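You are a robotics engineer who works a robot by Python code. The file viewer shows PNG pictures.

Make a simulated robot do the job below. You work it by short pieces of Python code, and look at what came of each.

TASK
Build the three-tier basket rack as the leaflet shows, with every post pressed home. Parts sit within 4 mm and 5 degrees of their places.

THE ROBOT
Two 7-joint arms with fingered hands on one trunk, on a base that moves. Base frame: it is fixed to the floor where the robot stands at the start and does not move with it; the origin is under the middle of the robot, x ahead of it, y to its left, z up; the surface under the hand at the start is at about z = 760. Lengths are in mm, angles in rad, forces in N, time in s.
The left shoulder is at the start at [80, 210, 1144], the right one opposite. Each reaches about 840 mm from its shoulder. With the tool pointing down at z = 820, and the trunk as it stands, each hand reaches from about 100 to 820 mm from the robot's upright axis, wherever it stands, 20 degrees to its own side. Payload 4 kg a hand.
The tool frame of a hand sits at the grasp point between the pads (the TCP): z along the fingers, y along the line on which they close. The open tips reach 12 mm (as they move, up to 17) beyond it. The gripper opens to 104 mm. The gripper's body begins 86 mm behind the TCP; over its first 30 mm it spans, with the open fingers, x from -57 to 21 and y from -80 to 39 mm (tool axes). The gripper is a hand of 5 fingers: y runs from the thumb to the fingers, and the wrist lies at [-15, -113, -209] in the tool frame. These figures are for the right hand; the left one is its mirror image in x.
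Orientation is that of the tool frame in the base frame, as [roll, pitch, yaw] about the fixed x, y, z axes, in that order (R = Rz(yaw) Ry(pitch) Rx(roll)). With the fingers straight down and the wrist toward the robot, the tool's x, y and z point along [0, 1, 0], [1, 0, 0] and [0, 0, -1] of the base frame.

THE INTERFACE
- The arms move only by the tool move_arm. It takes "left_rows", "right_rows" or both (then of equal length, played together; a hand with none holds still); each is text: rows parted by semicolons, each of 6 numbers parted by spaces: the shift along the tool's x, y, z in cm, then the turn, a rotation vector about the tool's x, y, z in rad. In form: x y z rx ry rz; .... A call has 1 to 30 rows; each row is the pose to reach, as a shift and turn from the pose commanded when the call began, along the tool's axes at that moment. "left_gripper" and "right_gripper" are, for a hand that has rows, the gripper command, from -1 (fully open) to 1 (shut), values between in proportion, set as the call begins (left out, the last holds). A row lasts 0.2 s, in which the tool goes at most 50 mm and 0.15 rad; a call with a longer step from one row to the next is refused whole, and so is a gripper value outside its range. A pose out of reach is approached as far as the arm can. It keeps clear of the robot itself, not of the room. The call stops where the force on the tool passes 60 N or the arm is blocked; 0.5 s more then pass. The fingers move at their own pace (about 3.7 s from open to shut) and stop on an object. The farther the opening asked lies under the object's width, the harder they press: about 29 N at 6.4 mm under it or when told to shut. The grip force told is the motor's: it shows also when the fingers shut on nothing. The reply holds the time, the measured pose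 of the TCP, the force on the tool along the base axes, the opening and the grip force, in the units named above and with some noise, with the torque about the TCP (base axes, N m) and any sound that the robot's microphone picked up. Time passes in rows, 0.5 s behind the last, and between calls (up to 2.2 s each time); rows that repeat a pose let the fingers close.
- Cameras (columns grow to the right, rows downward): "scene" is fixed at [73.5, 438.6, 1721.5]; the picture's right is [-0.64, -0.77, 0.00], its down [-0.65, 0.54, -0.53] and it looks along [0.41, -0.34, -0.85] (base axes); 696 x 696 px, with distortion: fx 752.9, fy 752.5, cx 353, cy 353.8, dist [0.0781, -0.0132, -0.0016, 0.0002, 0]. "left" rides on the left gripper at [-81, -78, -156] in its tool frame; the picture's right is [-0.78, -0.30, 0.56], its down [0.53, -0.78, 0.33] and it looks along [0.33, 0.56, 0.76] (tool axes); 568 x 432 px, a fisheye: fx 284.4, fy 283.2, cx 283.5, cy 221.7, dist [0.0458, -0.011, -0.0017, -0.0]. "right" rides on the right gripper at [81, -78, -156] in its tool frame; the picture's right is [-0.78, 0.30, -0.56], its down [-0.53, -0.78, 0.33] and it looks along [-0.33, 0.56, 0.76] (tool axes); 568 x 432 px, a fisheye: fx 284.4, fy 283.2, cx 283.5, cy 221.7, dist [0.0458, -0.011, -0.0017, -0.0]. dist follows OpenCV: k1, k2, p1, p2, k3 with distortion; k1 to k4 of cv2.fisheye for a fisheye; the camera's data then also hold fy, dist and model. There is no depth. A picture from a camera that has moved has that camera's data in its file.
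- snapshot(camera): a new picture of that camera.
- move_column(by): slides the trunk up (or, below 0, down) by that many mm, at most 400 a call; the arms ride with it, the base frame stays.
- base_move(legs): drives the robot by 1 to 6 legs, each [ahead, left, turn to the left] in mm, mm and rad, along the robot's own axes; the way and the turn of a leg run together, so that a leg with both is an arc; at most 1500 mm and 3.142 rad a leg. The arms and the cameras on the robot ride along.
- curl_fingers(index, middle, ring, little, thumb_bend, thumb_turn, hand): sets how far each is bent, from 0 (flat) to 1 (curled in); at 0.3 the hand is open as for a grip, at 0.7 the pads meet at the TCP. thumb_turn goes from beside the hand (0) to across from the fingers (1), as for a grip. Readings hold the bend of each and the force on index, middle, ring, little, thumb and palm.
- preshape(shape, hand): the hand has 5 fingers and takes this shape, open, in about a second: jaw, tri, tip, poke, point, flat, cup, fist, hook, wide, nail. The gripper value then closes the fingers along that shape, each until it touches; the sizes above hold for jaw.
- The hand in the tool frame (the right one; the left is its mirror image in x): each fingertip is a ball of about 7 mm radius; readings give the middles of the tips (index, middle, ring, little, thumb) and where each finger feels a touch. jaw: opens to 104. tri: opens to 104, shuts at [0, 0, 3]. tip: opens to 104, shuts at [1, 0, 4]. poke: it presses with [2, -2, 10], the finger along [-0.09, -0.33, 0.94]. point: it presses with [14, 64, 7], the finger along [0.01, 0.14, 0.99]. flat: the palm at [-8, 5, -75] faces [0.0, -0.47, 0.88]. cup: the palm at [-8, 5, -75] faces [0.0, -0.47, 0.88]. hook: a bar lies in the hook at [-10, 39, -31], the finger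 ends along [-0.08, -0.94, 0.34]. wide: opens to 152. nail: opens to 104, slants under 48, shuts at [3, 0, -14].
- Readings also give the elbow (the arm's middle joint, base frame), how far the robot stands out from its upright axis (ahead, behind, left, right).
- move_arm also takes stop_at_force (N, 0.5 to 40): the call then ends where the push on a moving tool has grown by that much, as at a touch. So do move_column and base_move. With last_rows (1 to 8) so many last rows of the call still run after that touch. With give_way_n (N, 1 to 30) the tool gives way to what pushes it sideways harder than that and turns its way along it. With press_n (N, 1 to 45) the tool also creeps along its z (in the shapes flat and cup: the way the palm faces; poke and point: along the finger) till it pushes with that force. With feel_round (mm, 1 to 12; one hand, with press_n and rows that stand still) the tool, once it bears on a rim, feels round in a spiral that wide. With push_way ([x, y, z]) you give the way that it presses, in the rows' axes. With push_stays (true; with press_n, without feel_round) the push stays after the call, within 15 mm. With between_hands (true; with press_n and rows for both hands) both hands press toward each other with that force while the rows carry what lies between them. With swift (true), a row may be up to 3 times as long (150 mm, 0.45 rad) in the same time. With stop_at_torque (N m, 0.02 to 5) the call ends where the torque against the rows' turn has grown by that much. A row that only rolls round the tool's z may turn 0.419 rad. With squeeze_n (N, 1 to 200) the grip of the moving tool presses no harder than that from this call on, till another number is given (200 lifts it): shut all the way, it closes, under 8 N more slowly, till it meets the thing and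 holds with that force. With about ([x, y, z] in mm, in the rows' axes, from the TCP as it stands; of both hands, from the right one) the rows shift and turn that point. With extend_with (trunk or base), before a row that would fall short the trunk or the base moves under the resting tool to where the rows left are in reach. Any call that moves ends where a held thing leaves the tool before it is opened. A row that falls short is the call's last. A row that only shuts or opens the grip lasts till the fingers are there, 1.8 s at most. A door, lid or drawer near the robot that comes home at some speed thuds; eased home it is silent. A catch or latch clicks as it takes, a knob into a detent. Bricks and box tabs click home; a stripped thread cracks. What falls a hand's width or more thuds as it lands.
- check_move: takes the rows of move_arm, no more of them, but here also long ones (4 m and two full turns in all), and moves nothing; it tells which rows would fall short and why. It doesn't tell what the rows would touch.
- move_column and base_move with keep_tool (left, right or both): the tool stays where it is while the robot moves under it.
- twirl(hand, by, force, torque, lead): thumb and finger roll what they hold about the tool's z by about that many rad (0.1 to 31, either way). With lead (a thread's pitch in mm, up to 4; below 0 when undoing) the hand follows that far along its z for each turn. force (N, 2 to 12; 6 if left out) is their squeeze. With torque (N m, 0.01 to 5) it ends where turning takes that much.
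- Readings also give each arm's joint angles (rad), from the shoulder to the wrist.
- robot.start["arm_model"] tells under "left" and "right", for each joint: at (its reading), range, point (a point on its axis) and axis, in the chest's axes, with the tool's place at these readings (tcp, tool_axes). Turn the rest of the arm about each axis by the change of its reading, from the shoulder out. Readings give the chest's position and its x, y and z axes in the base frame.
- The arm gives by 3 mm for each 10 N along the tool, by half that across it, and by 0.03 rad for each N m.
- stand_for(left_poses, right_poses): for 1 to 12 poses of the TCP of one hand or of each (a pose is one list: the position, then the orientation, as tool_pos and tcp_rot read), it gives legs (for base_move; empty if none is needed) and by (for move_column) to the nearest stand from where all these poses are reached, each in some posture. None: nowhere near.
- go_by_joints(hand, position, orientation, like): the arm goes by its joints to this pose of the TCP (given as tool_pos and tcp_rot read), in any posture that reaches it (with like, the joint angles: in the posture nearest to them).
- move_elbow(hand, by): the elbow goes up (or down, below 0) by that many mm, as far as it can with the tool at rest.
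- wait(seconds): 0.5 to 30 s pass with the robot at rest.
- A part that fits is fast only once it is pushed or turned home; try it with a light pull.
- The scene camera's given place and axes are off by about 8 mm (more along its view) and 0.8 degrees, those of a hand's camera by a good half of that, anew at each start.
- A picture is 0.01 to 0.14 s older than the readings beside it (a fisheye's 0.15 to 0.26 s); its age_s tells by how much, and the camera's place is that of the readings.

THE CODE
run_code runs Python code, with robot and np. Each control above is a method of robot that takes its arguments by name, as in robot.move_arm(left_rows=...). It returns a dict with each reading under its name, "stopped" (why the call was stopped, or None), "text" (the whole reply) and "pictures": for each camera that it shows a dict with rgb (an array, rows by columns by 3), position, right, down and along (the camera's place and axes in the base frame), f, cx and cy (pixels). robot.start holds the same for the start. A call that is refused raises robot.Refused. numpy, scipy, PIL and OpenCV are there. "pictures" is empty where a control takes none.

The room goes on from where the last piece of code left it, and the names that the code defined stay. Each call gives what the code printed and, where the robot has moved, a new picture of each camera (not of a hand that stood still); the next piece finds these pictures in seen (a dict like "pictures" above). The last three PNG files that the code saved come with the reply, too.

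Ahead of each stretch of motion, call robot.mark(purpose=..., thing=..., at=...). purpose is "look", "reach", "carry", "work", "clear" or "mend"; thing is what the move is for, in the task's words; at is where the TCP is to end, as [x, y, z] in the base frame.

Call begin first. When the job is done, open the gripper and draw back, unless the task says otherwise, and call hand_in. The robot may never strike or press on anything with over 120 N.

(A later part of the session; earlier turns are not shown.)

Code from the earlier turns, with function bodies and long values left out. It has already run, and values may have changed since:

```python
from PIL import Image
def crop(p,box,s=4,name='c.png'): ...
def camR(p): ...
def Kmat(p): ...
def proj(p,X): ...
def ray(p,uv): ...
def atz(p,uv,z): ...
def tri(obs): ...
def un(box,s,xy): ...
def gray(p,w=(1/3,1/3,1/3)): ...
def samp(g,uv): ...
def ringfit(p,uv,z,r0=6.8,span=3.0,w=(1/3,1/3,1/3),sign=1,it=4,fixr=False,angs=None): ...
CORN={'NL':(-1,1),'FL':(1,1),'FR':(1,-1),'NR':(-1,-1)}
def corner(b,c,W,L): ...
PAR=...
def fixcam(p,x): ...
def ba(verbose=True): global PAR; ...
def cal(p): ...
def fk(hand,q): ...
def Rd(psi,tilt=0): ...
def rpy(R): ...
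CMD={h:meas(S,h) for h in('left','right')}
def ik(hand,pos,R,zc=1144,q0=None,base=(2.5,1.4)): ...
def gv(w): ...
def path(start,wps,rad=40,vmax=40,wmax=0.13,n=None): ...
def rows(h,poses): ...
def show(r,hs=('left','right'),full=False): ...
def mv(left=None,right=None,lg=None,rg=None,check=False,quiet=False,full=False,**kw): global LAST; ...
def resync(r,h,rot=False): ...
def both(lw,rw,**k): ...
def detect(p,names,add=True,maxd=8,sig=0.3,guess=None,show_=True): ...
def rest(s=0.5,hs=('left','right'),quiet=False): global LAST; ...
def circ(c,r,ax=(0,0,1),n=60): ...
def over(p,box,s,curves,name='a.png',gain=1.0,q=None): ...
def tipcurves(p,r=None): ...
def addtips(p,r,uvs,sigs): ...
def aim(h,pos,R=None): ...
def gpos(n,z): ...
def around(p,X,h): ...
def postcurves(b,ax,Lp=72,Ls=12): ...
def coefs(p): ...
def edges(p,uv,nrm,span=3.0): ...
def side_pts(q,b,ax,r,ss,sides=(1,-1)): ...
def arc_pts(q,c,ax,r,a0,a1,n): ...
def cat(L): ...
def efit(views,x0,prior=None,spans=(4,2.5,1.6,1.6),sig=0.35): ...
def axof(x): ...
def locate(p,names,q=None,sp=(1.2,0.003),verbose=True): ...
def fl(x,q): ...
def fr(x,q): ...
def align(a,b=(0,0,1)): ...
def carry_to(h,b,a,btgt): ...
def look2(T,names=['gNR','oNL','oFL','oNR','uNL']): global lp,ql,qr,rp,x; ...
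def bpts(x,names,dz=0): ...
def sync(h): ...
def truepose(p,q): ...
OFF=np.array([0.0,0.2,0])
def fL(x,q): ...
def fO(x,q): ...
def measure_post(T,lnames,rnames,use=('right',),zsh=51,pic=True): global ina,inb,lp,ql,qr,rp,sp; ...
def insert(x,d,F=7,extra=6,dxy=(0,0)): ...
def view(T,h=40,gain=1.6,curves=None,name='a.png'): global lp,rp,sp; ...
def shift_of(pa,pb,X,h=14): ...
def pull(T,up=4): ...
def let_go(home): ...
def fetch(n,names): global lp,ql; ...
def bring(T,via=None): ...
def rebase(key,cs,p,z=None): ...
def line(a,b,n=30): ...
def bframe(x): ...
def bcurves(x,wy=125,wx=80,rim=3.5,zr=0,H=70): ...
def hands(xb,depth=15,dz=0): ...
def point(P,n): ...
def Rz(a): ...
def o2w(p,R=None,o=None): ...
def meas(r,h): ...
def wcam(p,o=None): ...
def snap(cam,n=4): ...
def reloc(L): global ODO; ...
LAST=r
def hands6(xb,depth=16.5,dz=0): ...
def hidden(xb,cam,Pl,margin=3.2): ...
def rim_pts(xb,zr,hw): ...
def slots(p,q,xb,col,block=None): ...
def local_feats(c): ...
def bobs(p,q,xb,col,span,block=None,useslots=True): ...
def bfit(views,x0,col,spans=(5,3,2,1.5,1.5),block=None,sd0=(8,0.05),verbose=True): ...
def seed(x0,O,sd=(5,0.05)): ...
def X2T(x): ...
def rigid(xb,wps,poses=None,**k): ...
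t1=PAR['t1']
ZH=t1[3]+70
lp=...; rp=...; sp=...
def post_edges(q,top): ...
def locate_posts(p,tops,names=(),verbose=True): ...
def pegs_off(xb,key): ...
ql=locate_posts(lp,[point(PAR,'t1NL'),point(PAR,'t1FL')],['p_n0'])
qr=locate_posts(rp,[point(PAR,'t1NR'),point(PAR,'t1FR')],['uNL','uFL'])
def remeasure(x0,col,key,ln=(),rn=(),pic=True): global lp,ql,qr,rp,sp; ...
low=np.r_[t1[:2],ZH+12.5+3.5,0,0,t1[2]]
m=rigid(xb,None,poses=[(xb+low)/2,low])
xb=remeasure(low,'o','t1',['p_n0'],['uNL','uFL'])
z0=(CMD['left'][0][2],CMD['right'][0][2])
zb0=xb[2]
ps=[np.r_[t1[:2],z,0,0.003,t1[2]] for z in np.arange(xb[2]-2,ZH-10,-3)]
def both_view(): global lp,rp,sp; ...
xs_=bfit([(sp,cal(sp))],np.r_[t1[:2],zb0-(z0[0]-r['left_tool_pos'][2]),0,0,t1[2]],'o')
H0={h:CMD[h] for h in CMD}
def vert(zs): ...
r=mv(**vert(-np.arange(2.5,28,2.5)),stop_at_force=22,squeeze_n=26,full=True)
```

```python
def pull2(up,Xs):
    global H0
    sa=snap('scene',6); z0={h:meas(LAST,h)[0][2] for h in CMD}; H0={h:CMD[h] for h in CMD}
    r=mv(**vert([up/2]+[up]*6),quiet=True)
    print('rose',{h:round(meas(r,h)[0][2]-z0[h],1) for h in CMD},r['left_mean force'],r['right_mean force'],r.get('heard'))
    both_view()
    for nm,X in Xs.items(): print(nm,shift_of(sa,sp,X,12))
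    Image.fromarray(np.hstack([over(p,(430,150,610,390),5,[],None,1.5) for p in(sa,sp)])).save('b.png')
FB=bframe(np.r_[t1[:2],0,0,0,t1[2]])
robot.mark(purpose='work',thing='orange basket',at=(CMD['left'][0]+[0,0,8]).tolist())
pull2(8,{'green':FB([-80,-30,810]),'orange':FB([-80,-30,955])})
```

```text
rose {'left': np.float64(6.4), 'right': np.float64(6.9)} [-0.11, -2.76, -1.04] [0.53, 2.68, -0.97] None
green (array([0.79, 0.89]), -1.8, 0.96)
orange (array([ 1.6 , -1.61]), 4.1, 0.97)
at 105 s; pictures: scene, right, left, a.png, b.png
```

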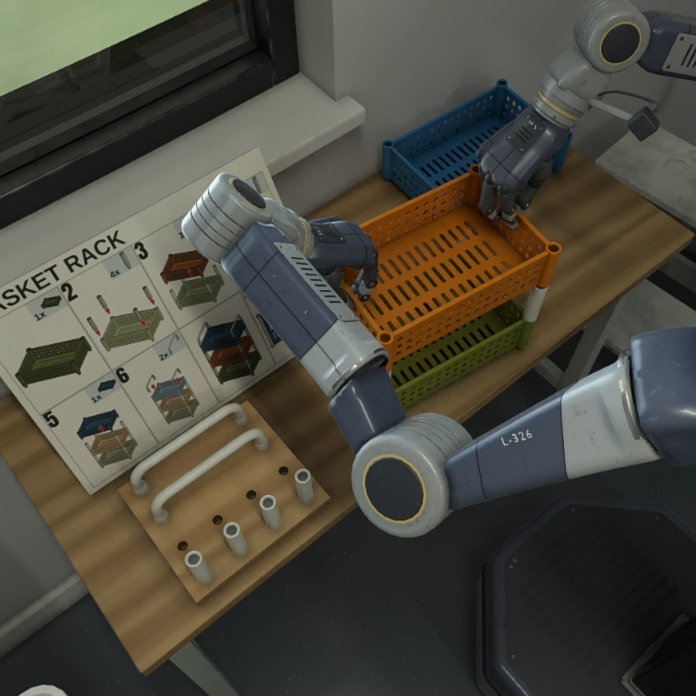

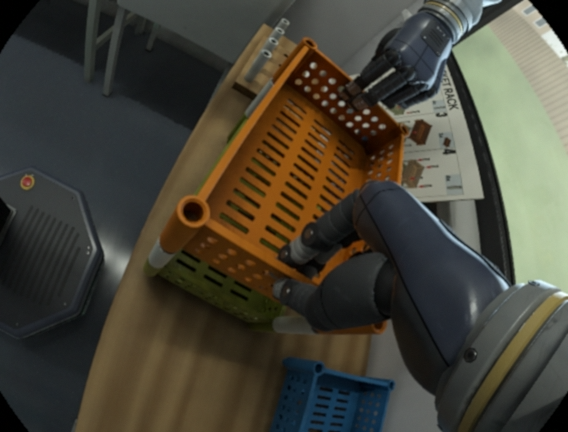

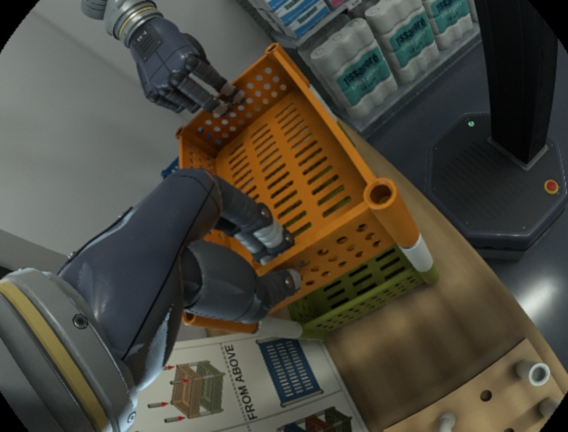

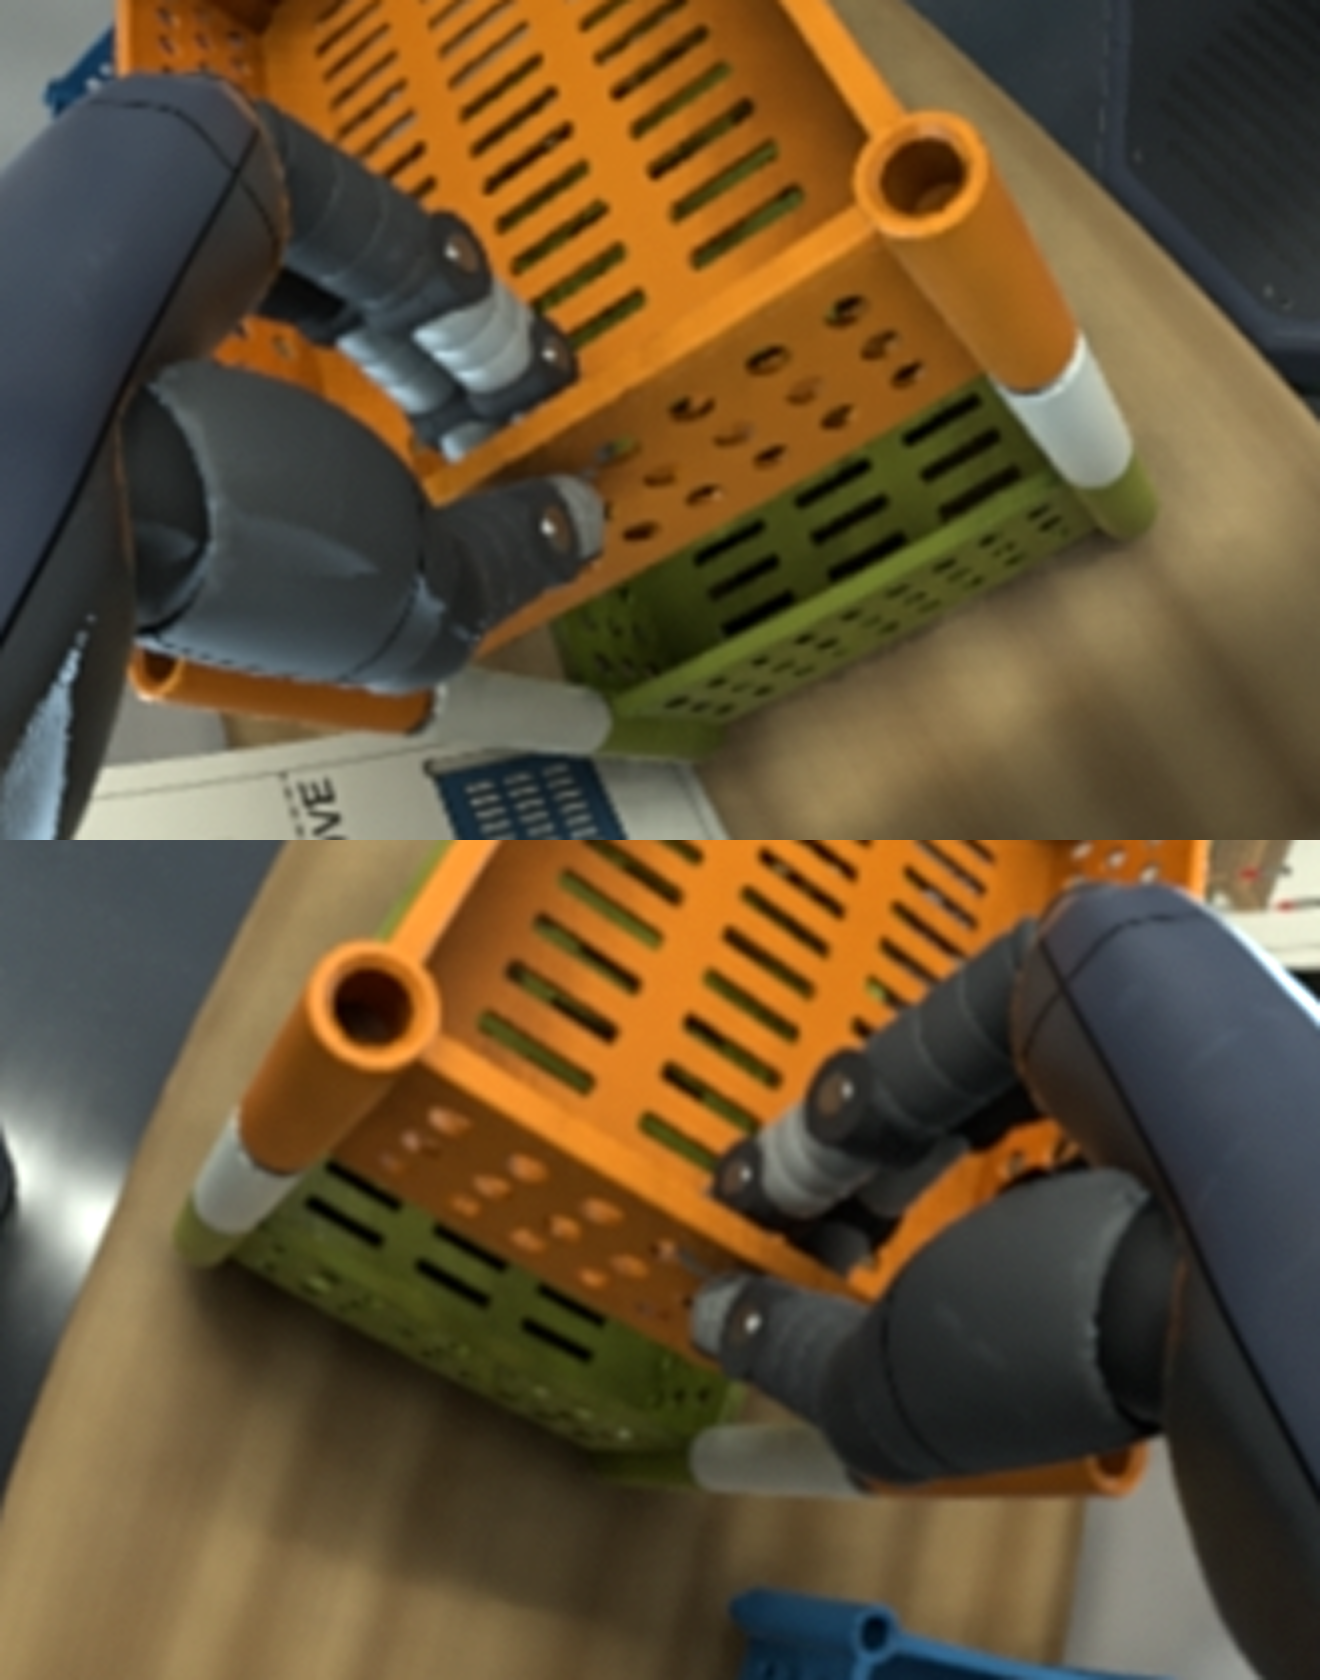

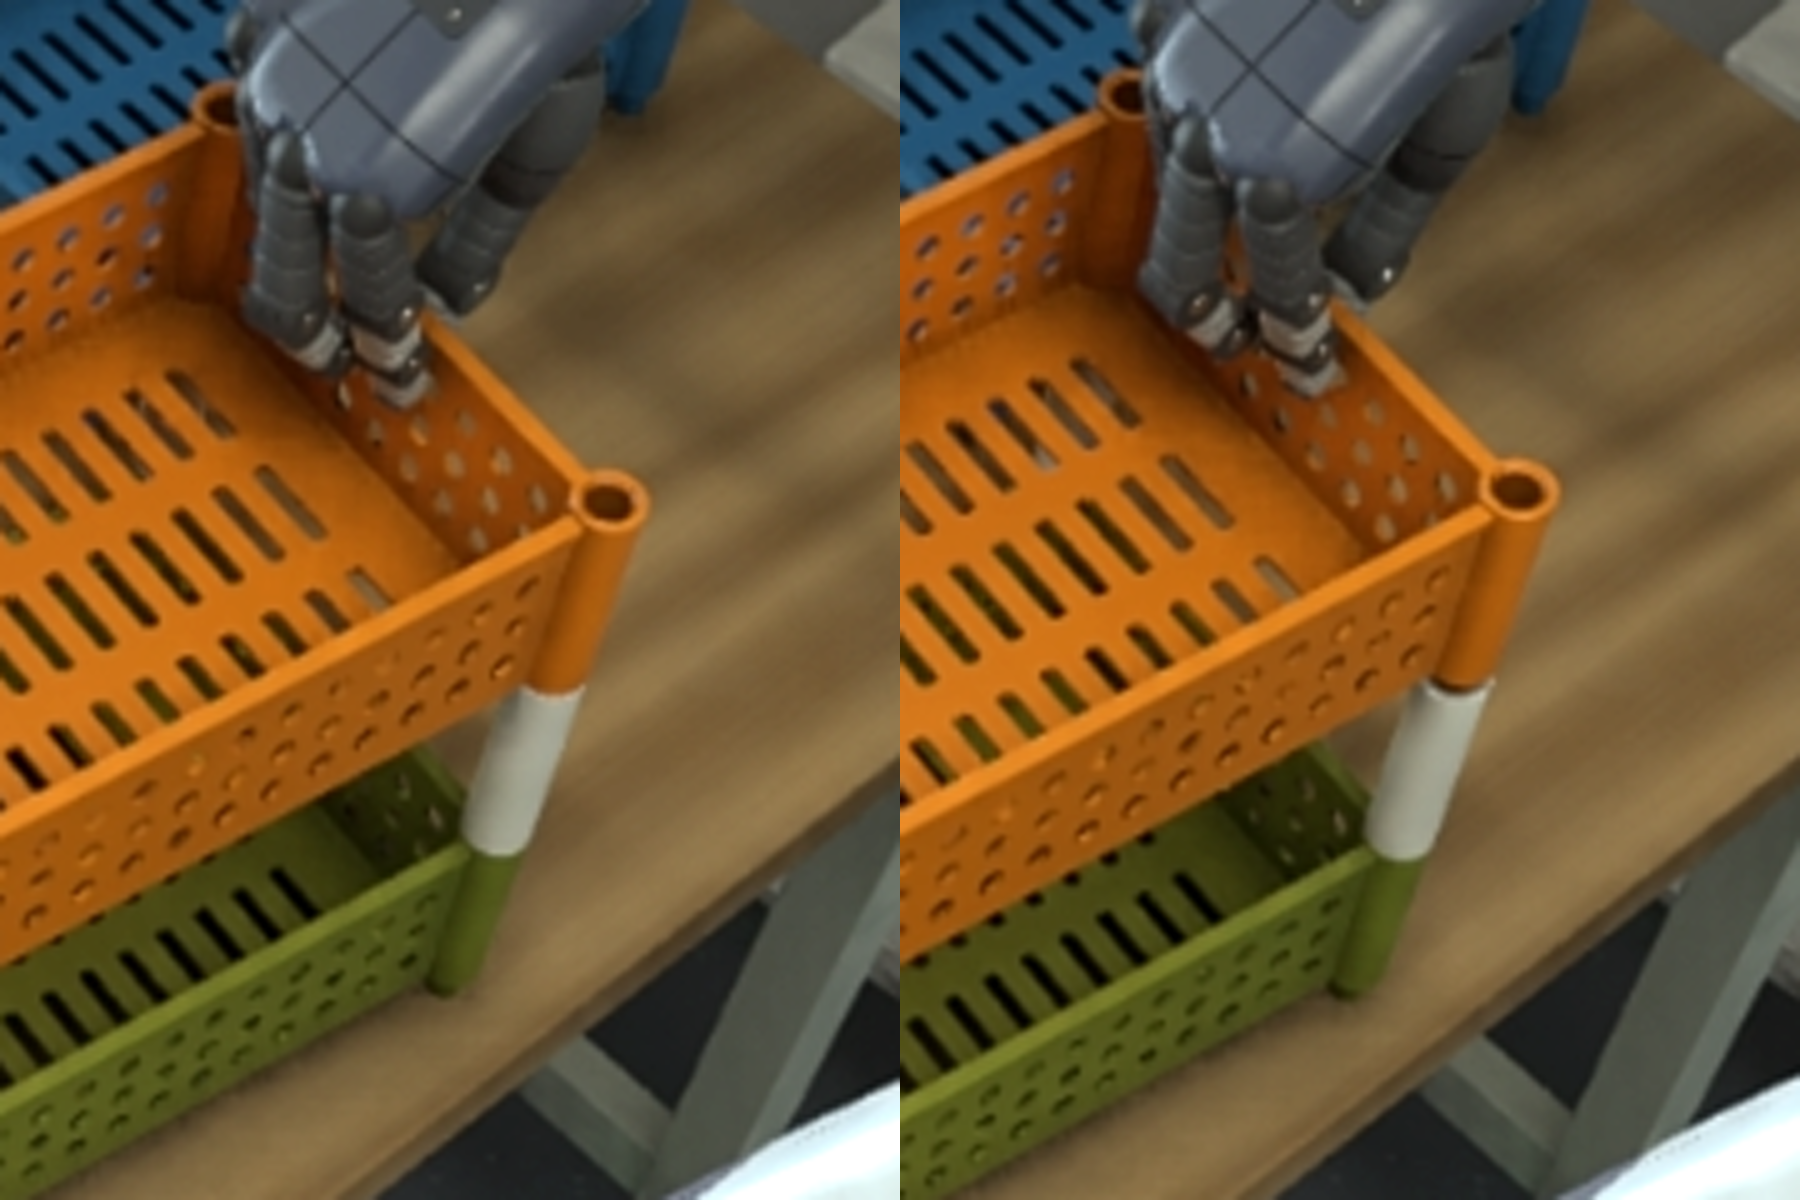

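```python
robot.mark(purpose='work',thing='orange basket',at=H0['left'][0].tolist())
r=mv(**vert([12,15.5,12,8,4,0,-3]),stop_at_force=8)
print({h:round(meas(r,h)[0][2]-H0[h][0][2],1) for h in H0})
if all(meas(r,h)[0][2]-H0[h][0][2]<4 for h in H0):
    H0={h:CMD[h] for h in CMD}
    r=mv(**vert([-4,-8,-12,-15,-17,-17,-17,-17]))
```

```text
t 106.8 stopped stopped in row 7 (left hand): the force on the tool changed by as much as was asked; the commanded pose now lies on the row's line, as far along as the tool got
   left_touch : [[-8.1, 2.5, 3.4], [7.4, 2.0, 3.5], None, None, [1.0, -1.0, 2.6]]
   right_touch : [[9.1, -0.6, 4.0], [-10.5, 0.1, 2.7], None, None, [0.6, -2.3, 2.2]]
   left joints allow a turn about the tool's z of : [1.571, -2.967]
   right joints allow a turn about the tool's z of : [3.316, -2.443]
   stopped in row 7 (left hand) : the force on the tool changed by as much as was asked; the commanded pose now lies on the row's line, as far along as the tool got
left [499.86  92.62 970.4 ] err [-0.35  0.8   5.37] rot err mrad [ 3.46 -5.08 -1.81] F [-0.2, -1.5, 2.5] M [-0.01, 0.02, -0.03] w 0.0 gf 25.7 [11.7, 15.0, 0.0, 0.1, 24.4, 0.1]
right [ 463.96 -153.87  973.8 ] err [-0.89  0.31  5.96] rot err mrad [ 6.32 -5.52 -1.83] F [0.4, 1.0, 2.6] M [0.05, 0.0, 0.01] w 0.0 gf 25.8 [16.3, 10.4, 0.0, 0.0, 24.4, 0.0]
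{'left': np.float64(2.4), 'right': np.float64(3.0)}
t 108.5 stopped None
   left_mean force : [0.72, 1.44, 28.54]
   left_touch : [[-7.7, 1.0, 3.0], [9.2, 1.0, 3.3], None, None, [0.7, -2.3, 2.9]]
   right_mean force : [1.22, 0.59, 29.29]
   right_touch : [[9.3, -1.0, 4.8], [-9.4, -1.4, 2.1], None, None, [-0.1, -4.4, 2.0]]
   left joints allow a turn about the tool's z of : [1.571, -2.967]
   right joints allow a turn about the tool's z of : [2.094, -2.443]
left [497.65  91.94 968.2 ] err [-2.23 -0.89 15.54] rot err mrad [ -0.63 -19.65  -0.78] F [1.2, 1.6, 28.8] M [-0.01, -0.01, -0.02] w 0.2 gf 26.6 [14.6, 15.7, 0.0, 0.0, 31.6, 0.0]
right [ 461.57 -153.25  969.1 ] err [-2.33  0.79 13.09] rot err mrad [10.83 -9.22 -0.86] F [1.7, 0.9, 29.3] M [-0.01, 0.02, -0.01] w 0.0 gf 26.5 [17.3, 14.1, 0.0, 0.0, 30.7, 0.0]
at 109 s; pictures: scene, right, left
```

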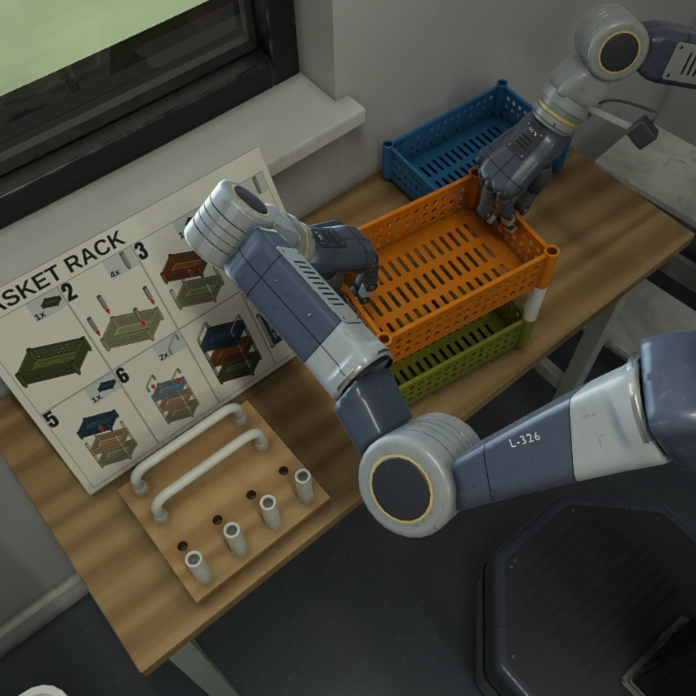

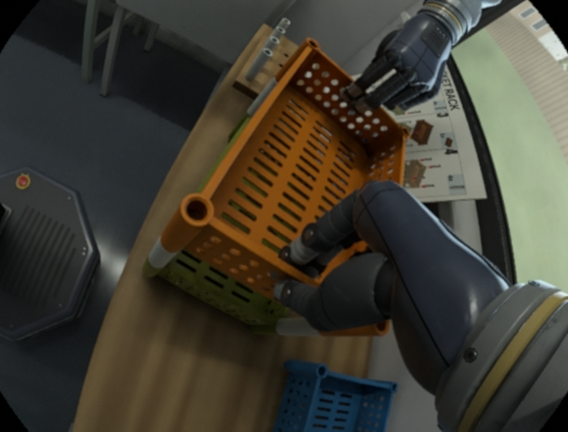

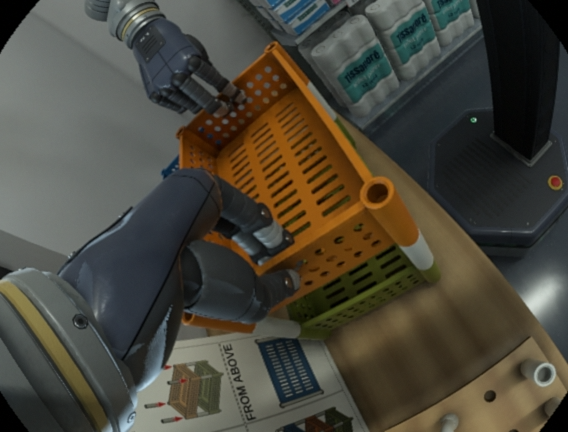

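```python
r=mv(**vert([-20,-22.5,-22.5,-22.5,-22.5]))
both_view(); s_press=sp
xs_=bfit([(sp,cal(sp))],np.r_[t1[:2],ZH,0,0,t1[2]],'o')
r=mv(**vert([-15,-7,-1,-1]))
sp=snap('scene',6)
print(shift_of(s_press,sp,FB([-80,-125,988]),10),shift_of(s_press,sp,FB([-80,-125,845]),10))
```

```text
t 109.6 stopped None
   left_mean force : [-0.24, -0.3, 16.31]
   left_touch : [[-7.1, 1.8, 3.2], [9.1, 2.2, 3.4], None, None, [-0.2, -1.7, 1.9]]
   right_mean force : [-1.06, 0.27, 17.56]
   right_touch : [[9.3, -0.5, 5.5], [-10.9, -0.4, 2.0], None, None, [-0.3, -4.1, 2.3]]
   left joints allow a turn about the tool's z of : [1.571, -3.142]
   right joints allow a turn about the tool's z of : [2.094, -2.269]
left [498.75  91.93 954.7 ] err [-1.13 -0.9   7.54] rot err mrad [  1.48 -11.87  -1.79] F [-0.5, 0.0, 16.8] M [-0.03, -0.01, -0.01] w 0.3 gf 25.7 [13.7, 14.6, 0.1, 0.1, 28.0, 0.1]
right [ 462.36 -153.96  957.3 ] err [-1.54  0.08  6.79] rot err mrad [ 0.26 -5.62  4.22] F [-1.5, 0.6, 17.0] M [0.0, 0.02, -0.03] w 0.0 gf 25.4 [15.7, 12.6, 0.1, 0.0, 28.4, 0.1]
o ['scene'] [480.07 -29.85 988.23] mrad [  -1.08   -1.46 -141.68] sd [0.24 0.29 0.47 1.15 0.97 0.66] n 189 med 0.10 in 0.99
t 110.9 stopped None
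   left_touch : [[-7.5, 1.6, 3.1], [9.6, 2.0, 3.7], None, None, [0.2, -0.8, 2.9]]
   right_touch : [[10.2, -0.3, 5.1], [-11.0, -2.0, 3.3], None, None, [-0.1, -2.7, 2.2]]
   left joints allow a turn about the tool's z of : [1.571, -2.967]
   right joints allow a turn about the tool's z of : [3.316, -2.443]
left [500.16  92.71 969.3 ] err [ 0.28 -0.11  0.64] rot err mrad [ 1.63 -3.81 -0.79] F [-0.3, -3.3, -0.6] M [-0.02, 0.02, -0.06] w 0.2 gf 26.1 [12.5, 13.5, 0.1, 0.1, 22.8, 0.1]
right [ 462.27 -152.36  971.7 ] err [-1.62  1.68 -0.31] rot err mrad [-6.23 -1.63  2.28] F [0.9, 3.8, -1.3] M [0.02, -0.01, -0.05] w 0.0 gf 25.8 [15.7, 11.1, 0.0, 0.0, 23.4, 0.0]
None (array([-0.21,  0.1 ]), -0.4, 1.0)
at 111 s; pictures: scene, a.png
```

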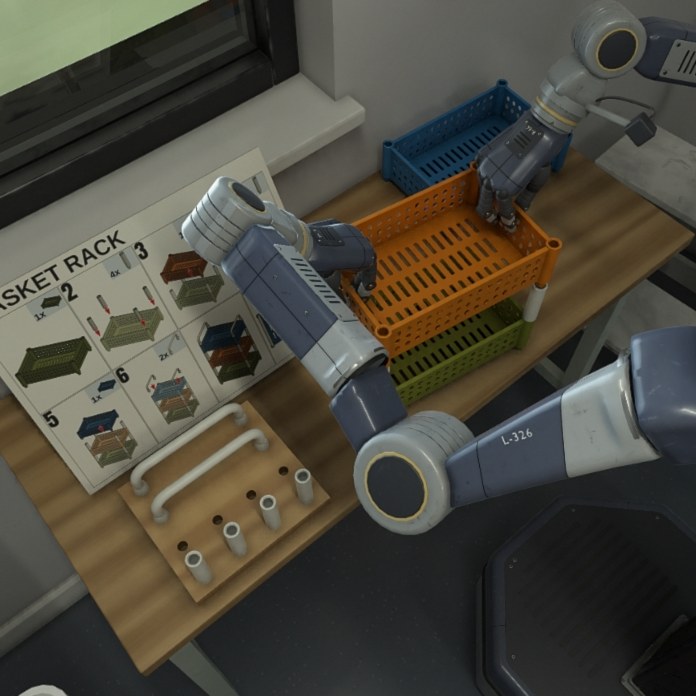

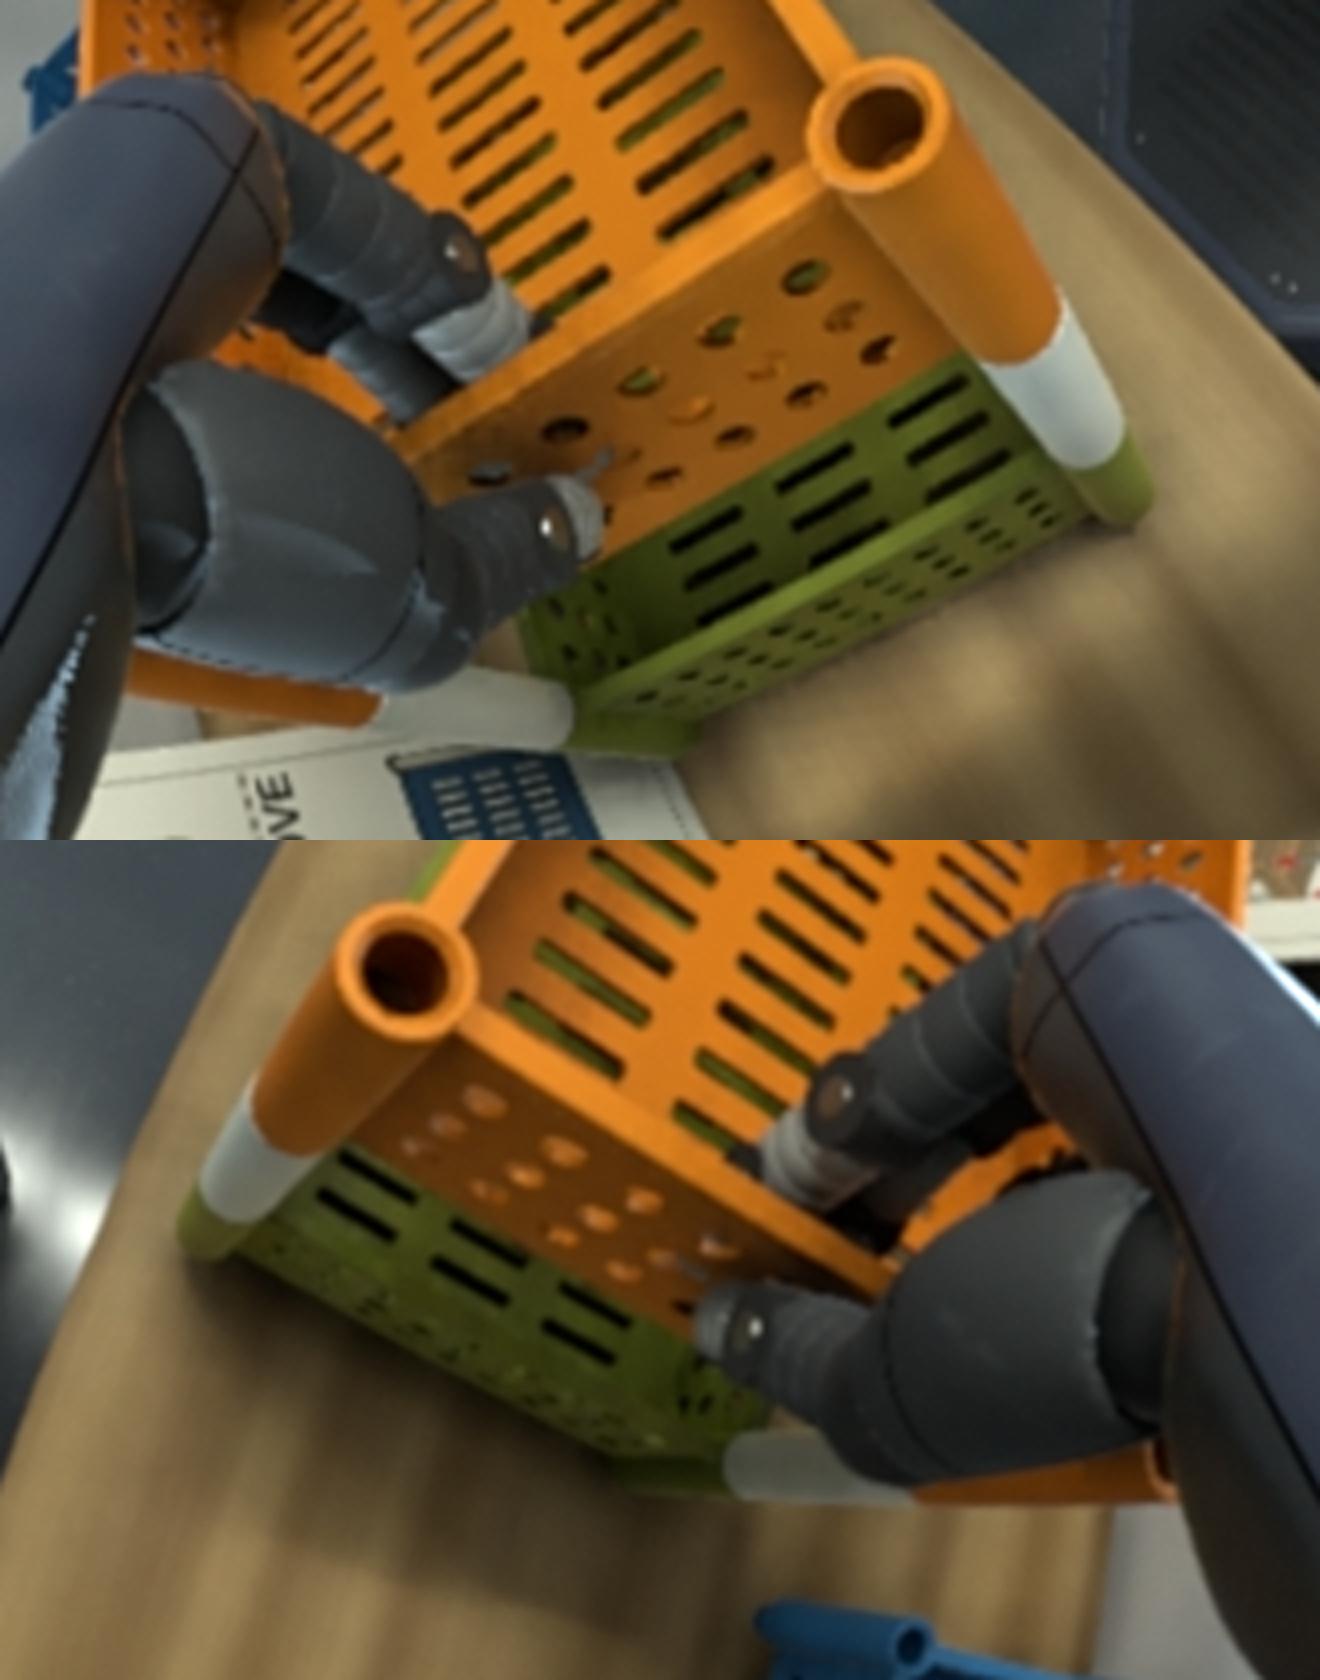

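```python
robot.mark(purpose='carry',thing='orange basket',at=(H0['left'][0]-[0,0,14]).tolist())
r=mv(**vert([-4,-7,-10,-13,-16,-19,-22]),stop_at_force=8)
both_view()
xs_=bfit([(sp,cal(sp))],np.r_[t1[:2],ZH,0,0,t1[2]],'o')
```

```text
t 112.8 stopped stopped in row 7 (right hand): the force on the tool changed by as much as was asked; the commanded pose now lies on the row's line, as far along as the tool got
   left_touch : [[-7.3, 2.2, 2.8], [8.3, 2.7, 3.9], None, None, [0.5, -0.3, 1.9]]
   right_touch : [[9.9, -0.7, 5.2], [-7.4, -1.3, 1.2], None, None, [-0.2, -4.4, 1.7]]
   left joints allow a turn about the tool's z of : [1.571, -2.967]
   right joints allow a turn about the tool's z of : [2.094, -2.443]
   stopped in row 7 (right hand) : the force on the tool changed by as much as was asked; the commanded pose now lies on the row's line, as far along as the tool got
left [499.64  91.12 956.3 ] err [-0.24 -1.7   8.64] rot err mrad [ 2.47 -4.94 -3.8 ] F [-1.1, -0.3, 0.2] M [-0.06, -0.04, -0.05] w 0.2 gf 26.0 [11.7, 13.4, 0.1, 0.1, 24.1, 0.0]
right [ 463.26 -154.07  959.  ] err [-0.64 -0.03  7.99] rot err mrad [-4.69 -4.89  1.26] F [0.5, 1.8, 1.7] M [0.04, 0.01, -0.01] w 0.0 gf 25.6 [13.6, 12.6, 0.0, 0.0, 24.9, 0.0]
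o ['scene'] [480.11 -30.4  988.09] mrad [  -1.18   -1.09 -145.81] sd [0.24 0.28 0.47 1.14 0.94 0.62] n 191 med 0.10 in 0.99
at 113 s; pictures: scene, right, left, a.png
```

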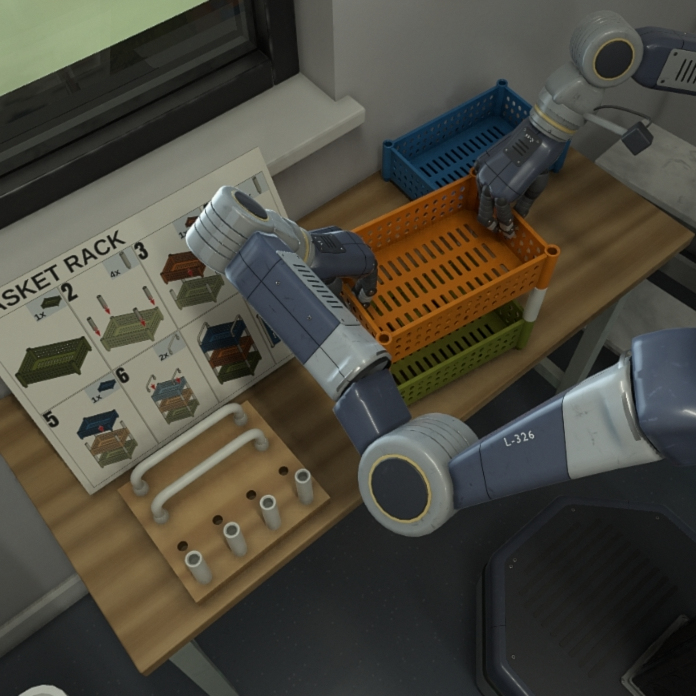

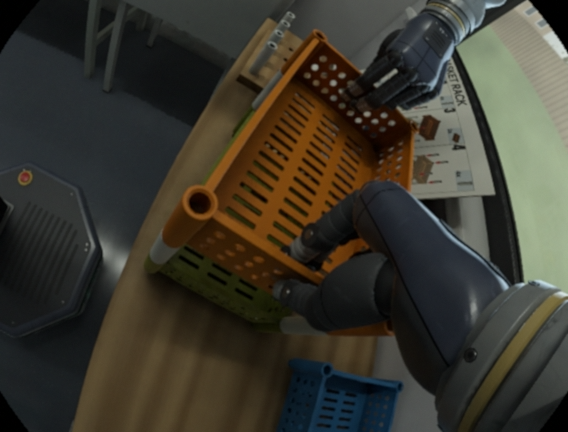

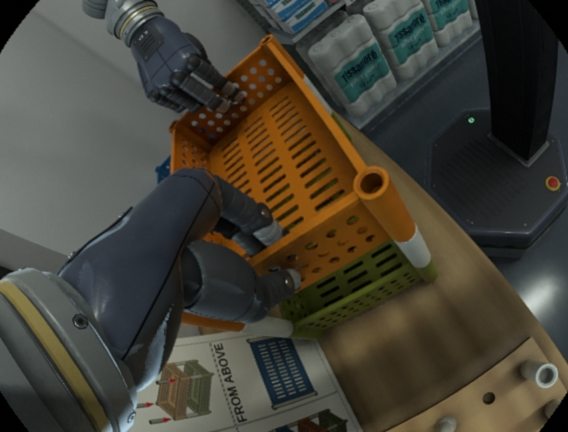

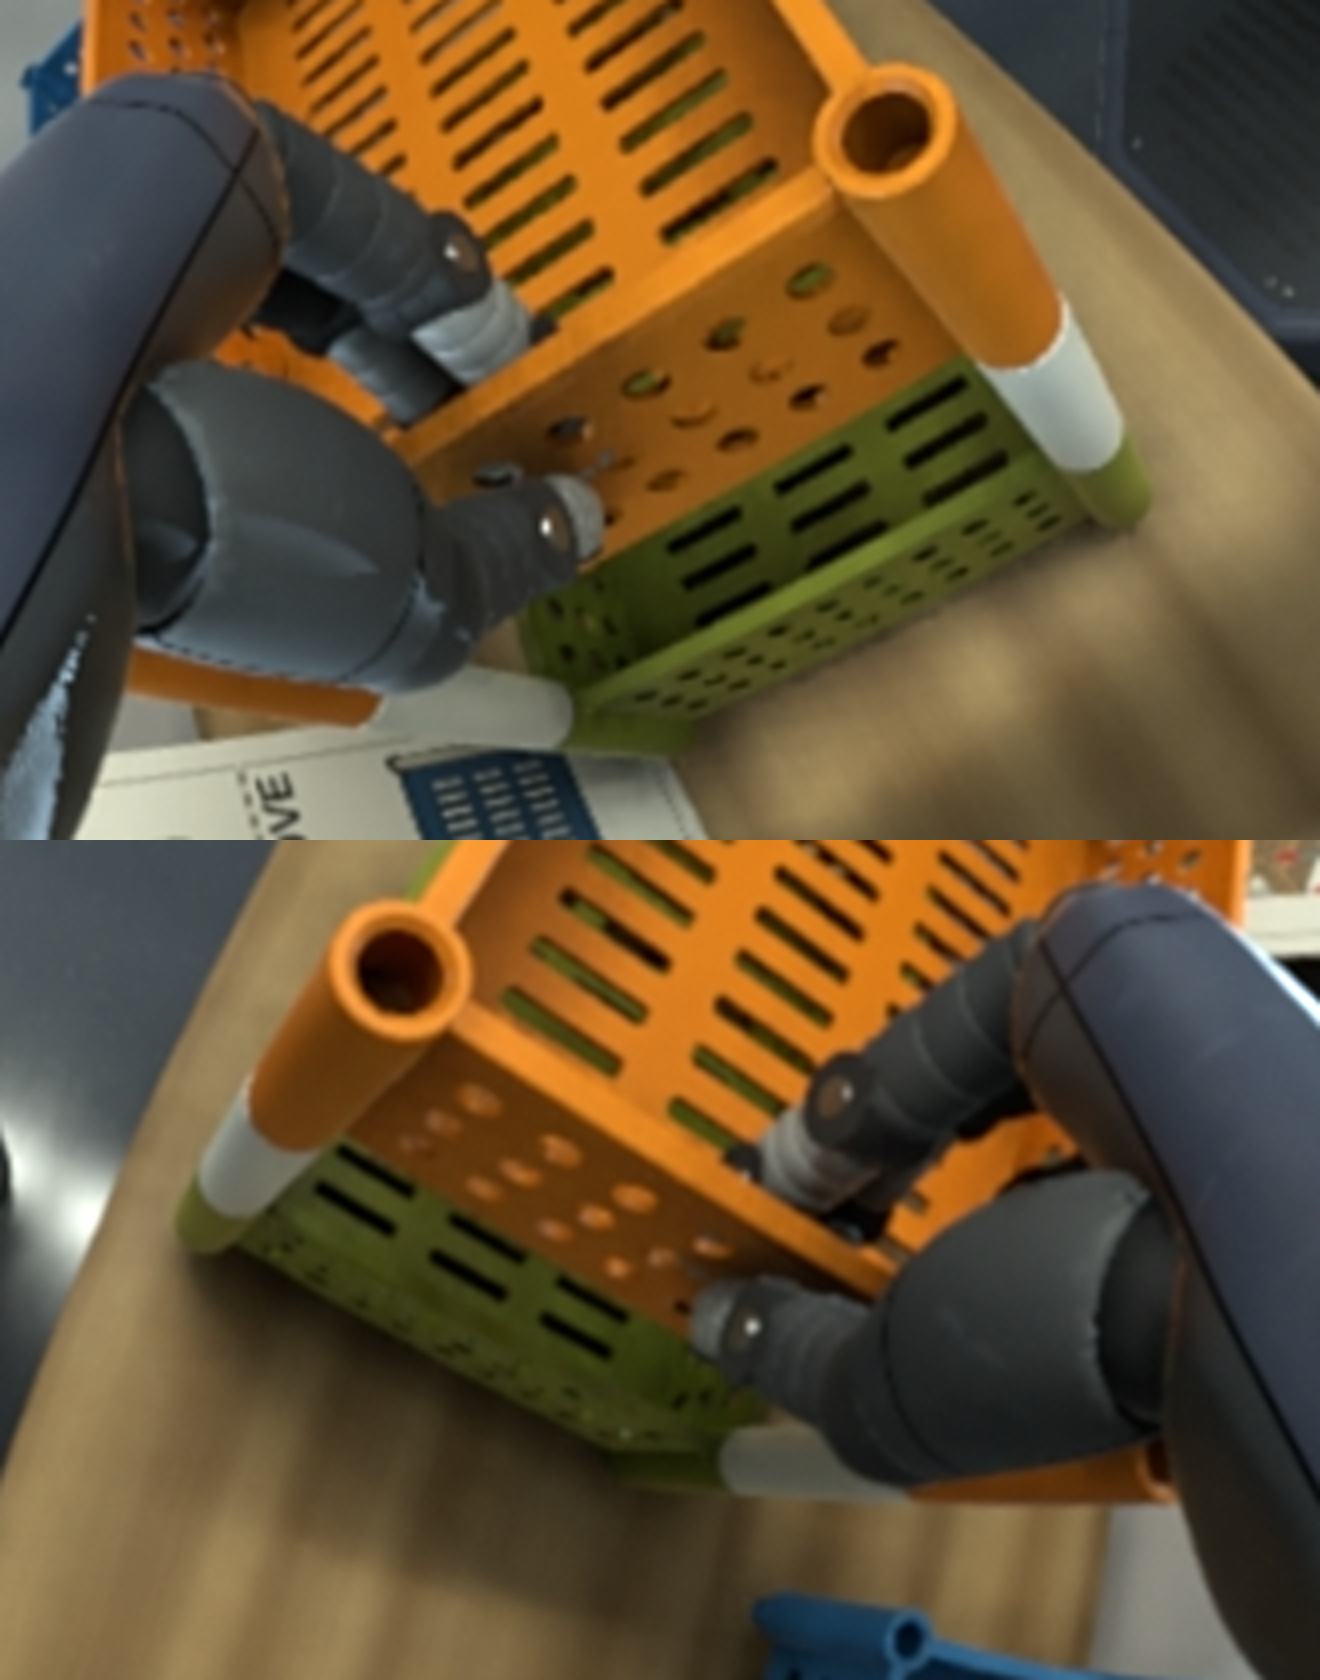

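```python
robot.mark(purpose='clear',thing='orange basket',at=(CMD['left'][0]+[0,0,65]).tolist())
r=mv(left=[CMD['left']]*2,right=[CMD['right']]*2,lg=gv(40),rg=gv(36),quiet=True); print(r['left_width'],r['right_width'])
sync('left'); sync('right')
PAR['t2']=np.r_[xs_[:2],xs_[5],988.4]
for psi_p,psi_s in[(-20,-45),(-30,-45),(-20,-60)]:
  for n,c in[('p_n3','FR'),('p_n2','NR'),('p_n1','FL'),('p_n0','NL')]:
    g=gpos(n,833); T=point(PAR,'t2'+c); A=Rd(psi_p); B=Rd(psi_s)
    ps=[(CMD['left'][0]+[0,0,65],CMD['left'][1]),(np.r_[g[0],230,1020],A),(g+[0,0,110],A),(g,A),(g+[0,0,120],A),(np.r_[430,200,1095],B),(T+[0,0,105],B),(T+[0,0,45],B),(T+[0,0,115],B)]
    c_=robot.check_move(left_rows=rows('left',ps)); print(psi_p,psi_s,n,c,c_['text'].split('\nleft fingertips')[0][:300], [ '%.2f'%ik('left',p,R,1294,base=(2,-160))[2] for p,R in(ps[3],ps[6],ps[7])])
```

```text
40.3 35.3
-20 -45 p_n3 FR every row is in reach ['0.57', '0.80', '0.87']
-20 -45 p_n2 NR every row is in reach ['0.54', '0.43', '0.45']
-20 -45 p_n1 FL every row is in reach ['0.54', '0.74', '0.81']
-20 -45 p_n0 NL every row is in reach ['0.56', '0.46', '0.41']
-30 -45 p_n3 FR every row is in reach ['0.55', '0.80', '0.87']
-30 -45 p_n2 NR every row is in reach ['0.50', '0.43', '0.45']
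-30 -45 p_n1 FL every row is in reach ['0.47', '0.74', '0.81']
-30 -45 p_n0 NL every row is in reach ['0.48', '0.46', '0.41']
-20 -60 p_n3 FR every row is in reach ['0.57', '0.80', '0.87']
-20 -60 p_n2 NR every row is in reach ['0.54', '0.50', '0.52']
-20 -60 p_n1 FL every row is in reach ['0.54', '0.65', '0.71']
-20 -60 p_n0 NL every row is in reach ['0.56', '0.50', '0.46']
at 115 s; pictures: scene, right, left
```

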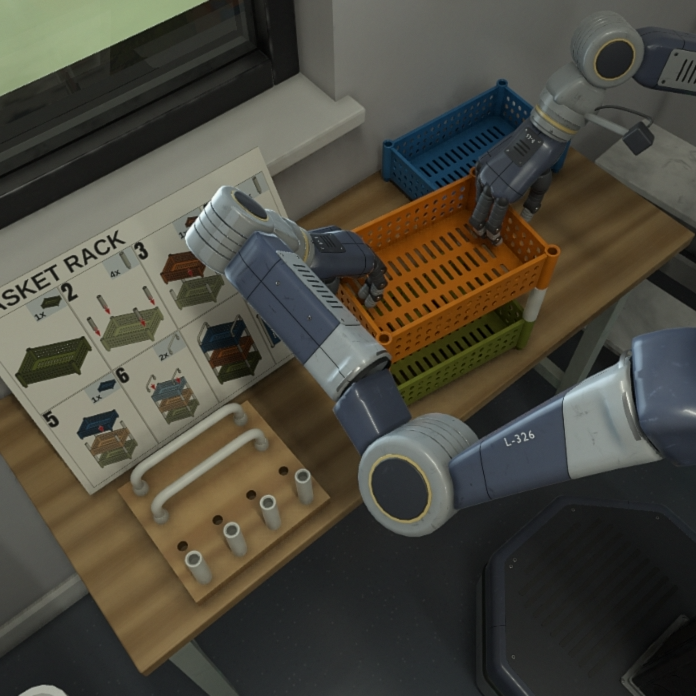

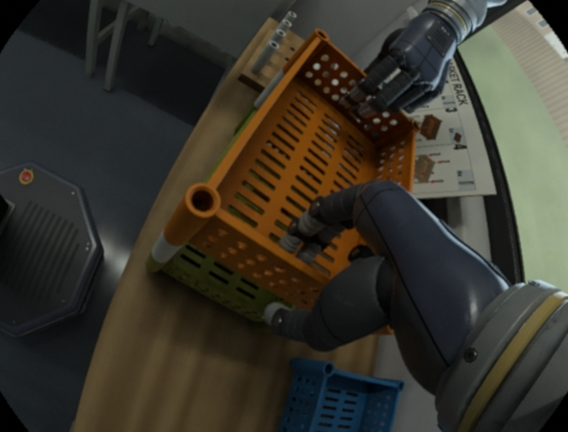

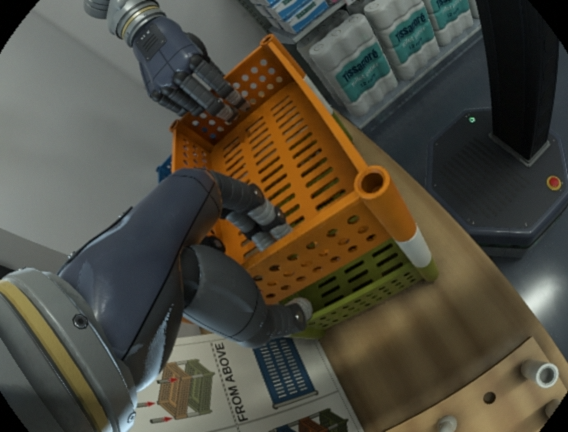

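```python
RA=Rd(-25); RB=Rd(-50)
def gpos(n,z): return np.r_[(point(PAR,n)-RA@OFF)[:2],z]
def grab(n,names):
    global lp,ql
    rest(0.5,quiet=True)
    lp=snap('left'); ql=locate(lp,[n]+names,sp=(3,0.003)); Pt,Rt=truepose(lp,ql)
    f=ringfit(ql,proj(ql,point(PAR,n))[0],PAR['zp'][0],r0=6.1); X=atz(ql,f[0],PAR['zp'][0]); print('own ring',X-point(PAR,n),np.round(f[1:],2))
    if f[2]>0.7 or abs(f[1]-6.1)>0.8: X=point(PAR,n); assert len(detect(lp,names,add=False,show_=False))>0
    d=(X-RA@OFF)[:2]-Pt[:2]; print('centre by',d,'z',Pt[2])
    assert np.linalg.norm(d)<7
    sync('left'); a=(CMD['left'][0]+np.r_[d*0.9,0],RA)
    r=mv(left=[a]*6,lg=gv(9.5),squeeze_n=8,quiet=True)
    print('grip',r['left_width'],r['left_finger forces'],r.get('left_touch'))
    return r
detect(sp,['p_n0','p_n1','p_n2','p_n3'],add=False)
g=gpos('p_n3',833)+[2,1,0]; pl,Rl=CMD['left']; pr,Rr=CMD['right']
m=both([(pl+[0,0,70],Rl),(np.r_[440,220,1020],Rd(-65)),(g+[0,0,100],RA),(g+[0,0,40],RA)],[(pr+[0,0,70],Rr),(np.r_[500,-380,1085],Rd(65))],rad=20)
c=mv(**m,check=True)
if 'every row is in reach' in c['text']:
    robot.mark(purpose='reach',thing='post',at=g.tolist())
    r=mv(**m,full=True); rest(0.5,quiet=True)
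    sp=snap('scene',6); rp=snap('right',5); lp=snap('left',5)
    T2=['t2'+c for c in CORN]
    detect(sp,T2,add=False); detect(rp,T2,add=False); detect(lp,['p_n0','p_n1','p_n2','p_n3'],add=False)
    xs_=bfit([(sp,cal(sp))],xs_,'o')
```

```text
p_n0 scene [302.34 475.97] d [0.03 0.03] r 6.53 rms 0.46 in 1.00 xy [392.26 256.36] OK
p_n1 scene [267.46 502.5 ] d [-0.13  0.07] r 6.38 rms 0.18 in 1.00 xy [392.17 309.96] OK
p_n2 scene [231.39 529.92] d [ 0.16 -0.01] r 6.26 rms 0.27 in 1.00 xy [392.14 362.99] OK
p_n3 scene [193.06 558.98] d [-0.29  0.04] r 6.56 rms 0.49 in 1.00 xy [392.21 416.74] OK
every row is in reach
left fingertips at the last pose, as now bent (base frame): [[407.0, 403.0, 867.0], [414.0, 417.0, 867.0], [390.0, 447.0, 926.0], [394.0, 457.0, 933.0], [361.0, 433.0, 868.0]]
right fingertips at the last pose, as now bent (base frame): [[504.0, -349.0, 1080.0], [520.0, -356.0, 1081.0], [522.0, -393.0, 1140.0], [532.0, -399.0, 1147.0], [491.0, -399.0, 1082.0]]
t 119.5 stopped None
   left joints allow a turn about the tool's z of : [0.873, -3.665]
   right joints allow a turn about the tool's z of : [3.491, -2.269]
left [391.64 416.29 873.8 ] err [-2.21 -1.26  0.8 ] rot err mrad [-1.14  2.29  3.63] F [0.8, -0.3, 0.5] M [-0.03, -0.01, -0.03] w 40.3 gf 0.0 [0.0, 0.0, 0.1, 0.0, 0.0, 0.0]
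   tips [[-7.8, 25.3, 3.7], [7.9, 26.8, 3.9], [25.3, -7.1, -54.9], [35.8, -7.8, -61.2], [-0.7, -28.2, 3.6]] bend [0.55, 0.54, 0.95, 0.96, 0.54, 1.0] q [1.459, 0.785, -0.777, 0.925, 1.148, -1.388, -1.358] elbow [83.5, 258.3, 1073.4] chest [3.2, -154.7, 1294.7]
right [ 500.83 -381.81 1085.7 ] err [ 0.83 -1.81  0.7 ] rot err mrad [-0.23  5.63 -2.16] F [0.1, 0.8, -0.3] M [0.01, -0.04, 0.01] w 35.3 gf 0.1 [0.1, 0.0, 0.0, 0.1, 0.1, 0.1]
   tips [[8.8, 25.5, 5.0], [-8.5, 25.4, 3.7], [-25.3, -6.5, -54.7], [-36.9, -8.1, -62.4], [-0.4, -26.1, 2.9]] bend [0.55, 0.56, 0.95, 0.97, 0.56, 1.0] q [0.92, 1.08, -0.976, 1.527, 1.442, -1.593, -0.71] elbow [225.7, -579.5, 1143.9] chest [3.2, -154.7, 1294.7]
t2NL scene [383.41 338.21] d [0.02 0.31] r 6.17 rms 0.14 in 1.00 xy [418.79 105.3 ] OK
t2FL scene [315.74 247.69] d [0.12 0.08] r 6.04 rms 0.22 in 1.00 xy [577.25  81.75] OK
t2FR scene [476.23 171.92] d [0.05 0.09] r 6.17 rms 0.26 in 1.00 xy [ 540.93 -165.77] OK
t2NR scene [551.87 250.72] d [0.15 0.32] r 6.03 rms 0.18 in 1.00 xy [ 382.29 -142.35] OK
t2FL right [277.99  42.59] d [1.06 0.79] r 5.17 rms 0.55 in 1.00 xy [579.83  80.76] rej
t2FR right [261.9  132.07] d [-0.47  0.87] r 5.66 rms 0.37 in 1.00 xy [ 540.31 -167.68] OK
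t2NR right [148.77  82.7 ] d [-0.62  0.73] r 5.56 rms 0.21 in 1.00 xy [ 382.32 -144.13] OK
p_n0 left [415.69 102.87] d [-1.77 -2.2 ] r 6.00 rms 0.12 in 1.00 xy [394.76 254.86] OK
p_n1 left [380.55 155.04] d [-1.91 -3.05] r 6.08 rms 0.13 in 1.00 xy [394.99 308.2 ] OK
p_n2 left [339.69 213.15] d [-1.51 -3.81] r 6.17 rms 0.28 in 1.00 xy [395.16 361.43] OK
p_n3 left [296.31 271.51] d [-1.8  -4.64] r 6.17 rms 0.44 in 1.00 xy [395.68 414.84] OK
o ['scene'] [480.05 -30.59 987.9 ] mrad [  -1.58   -0.64 -146.89] sd [0.17 0.18 0.31 0.79 0.77 0.49] n 295 med 0.10 in 0.99
at 120 s; pictures: scene, right, left
```

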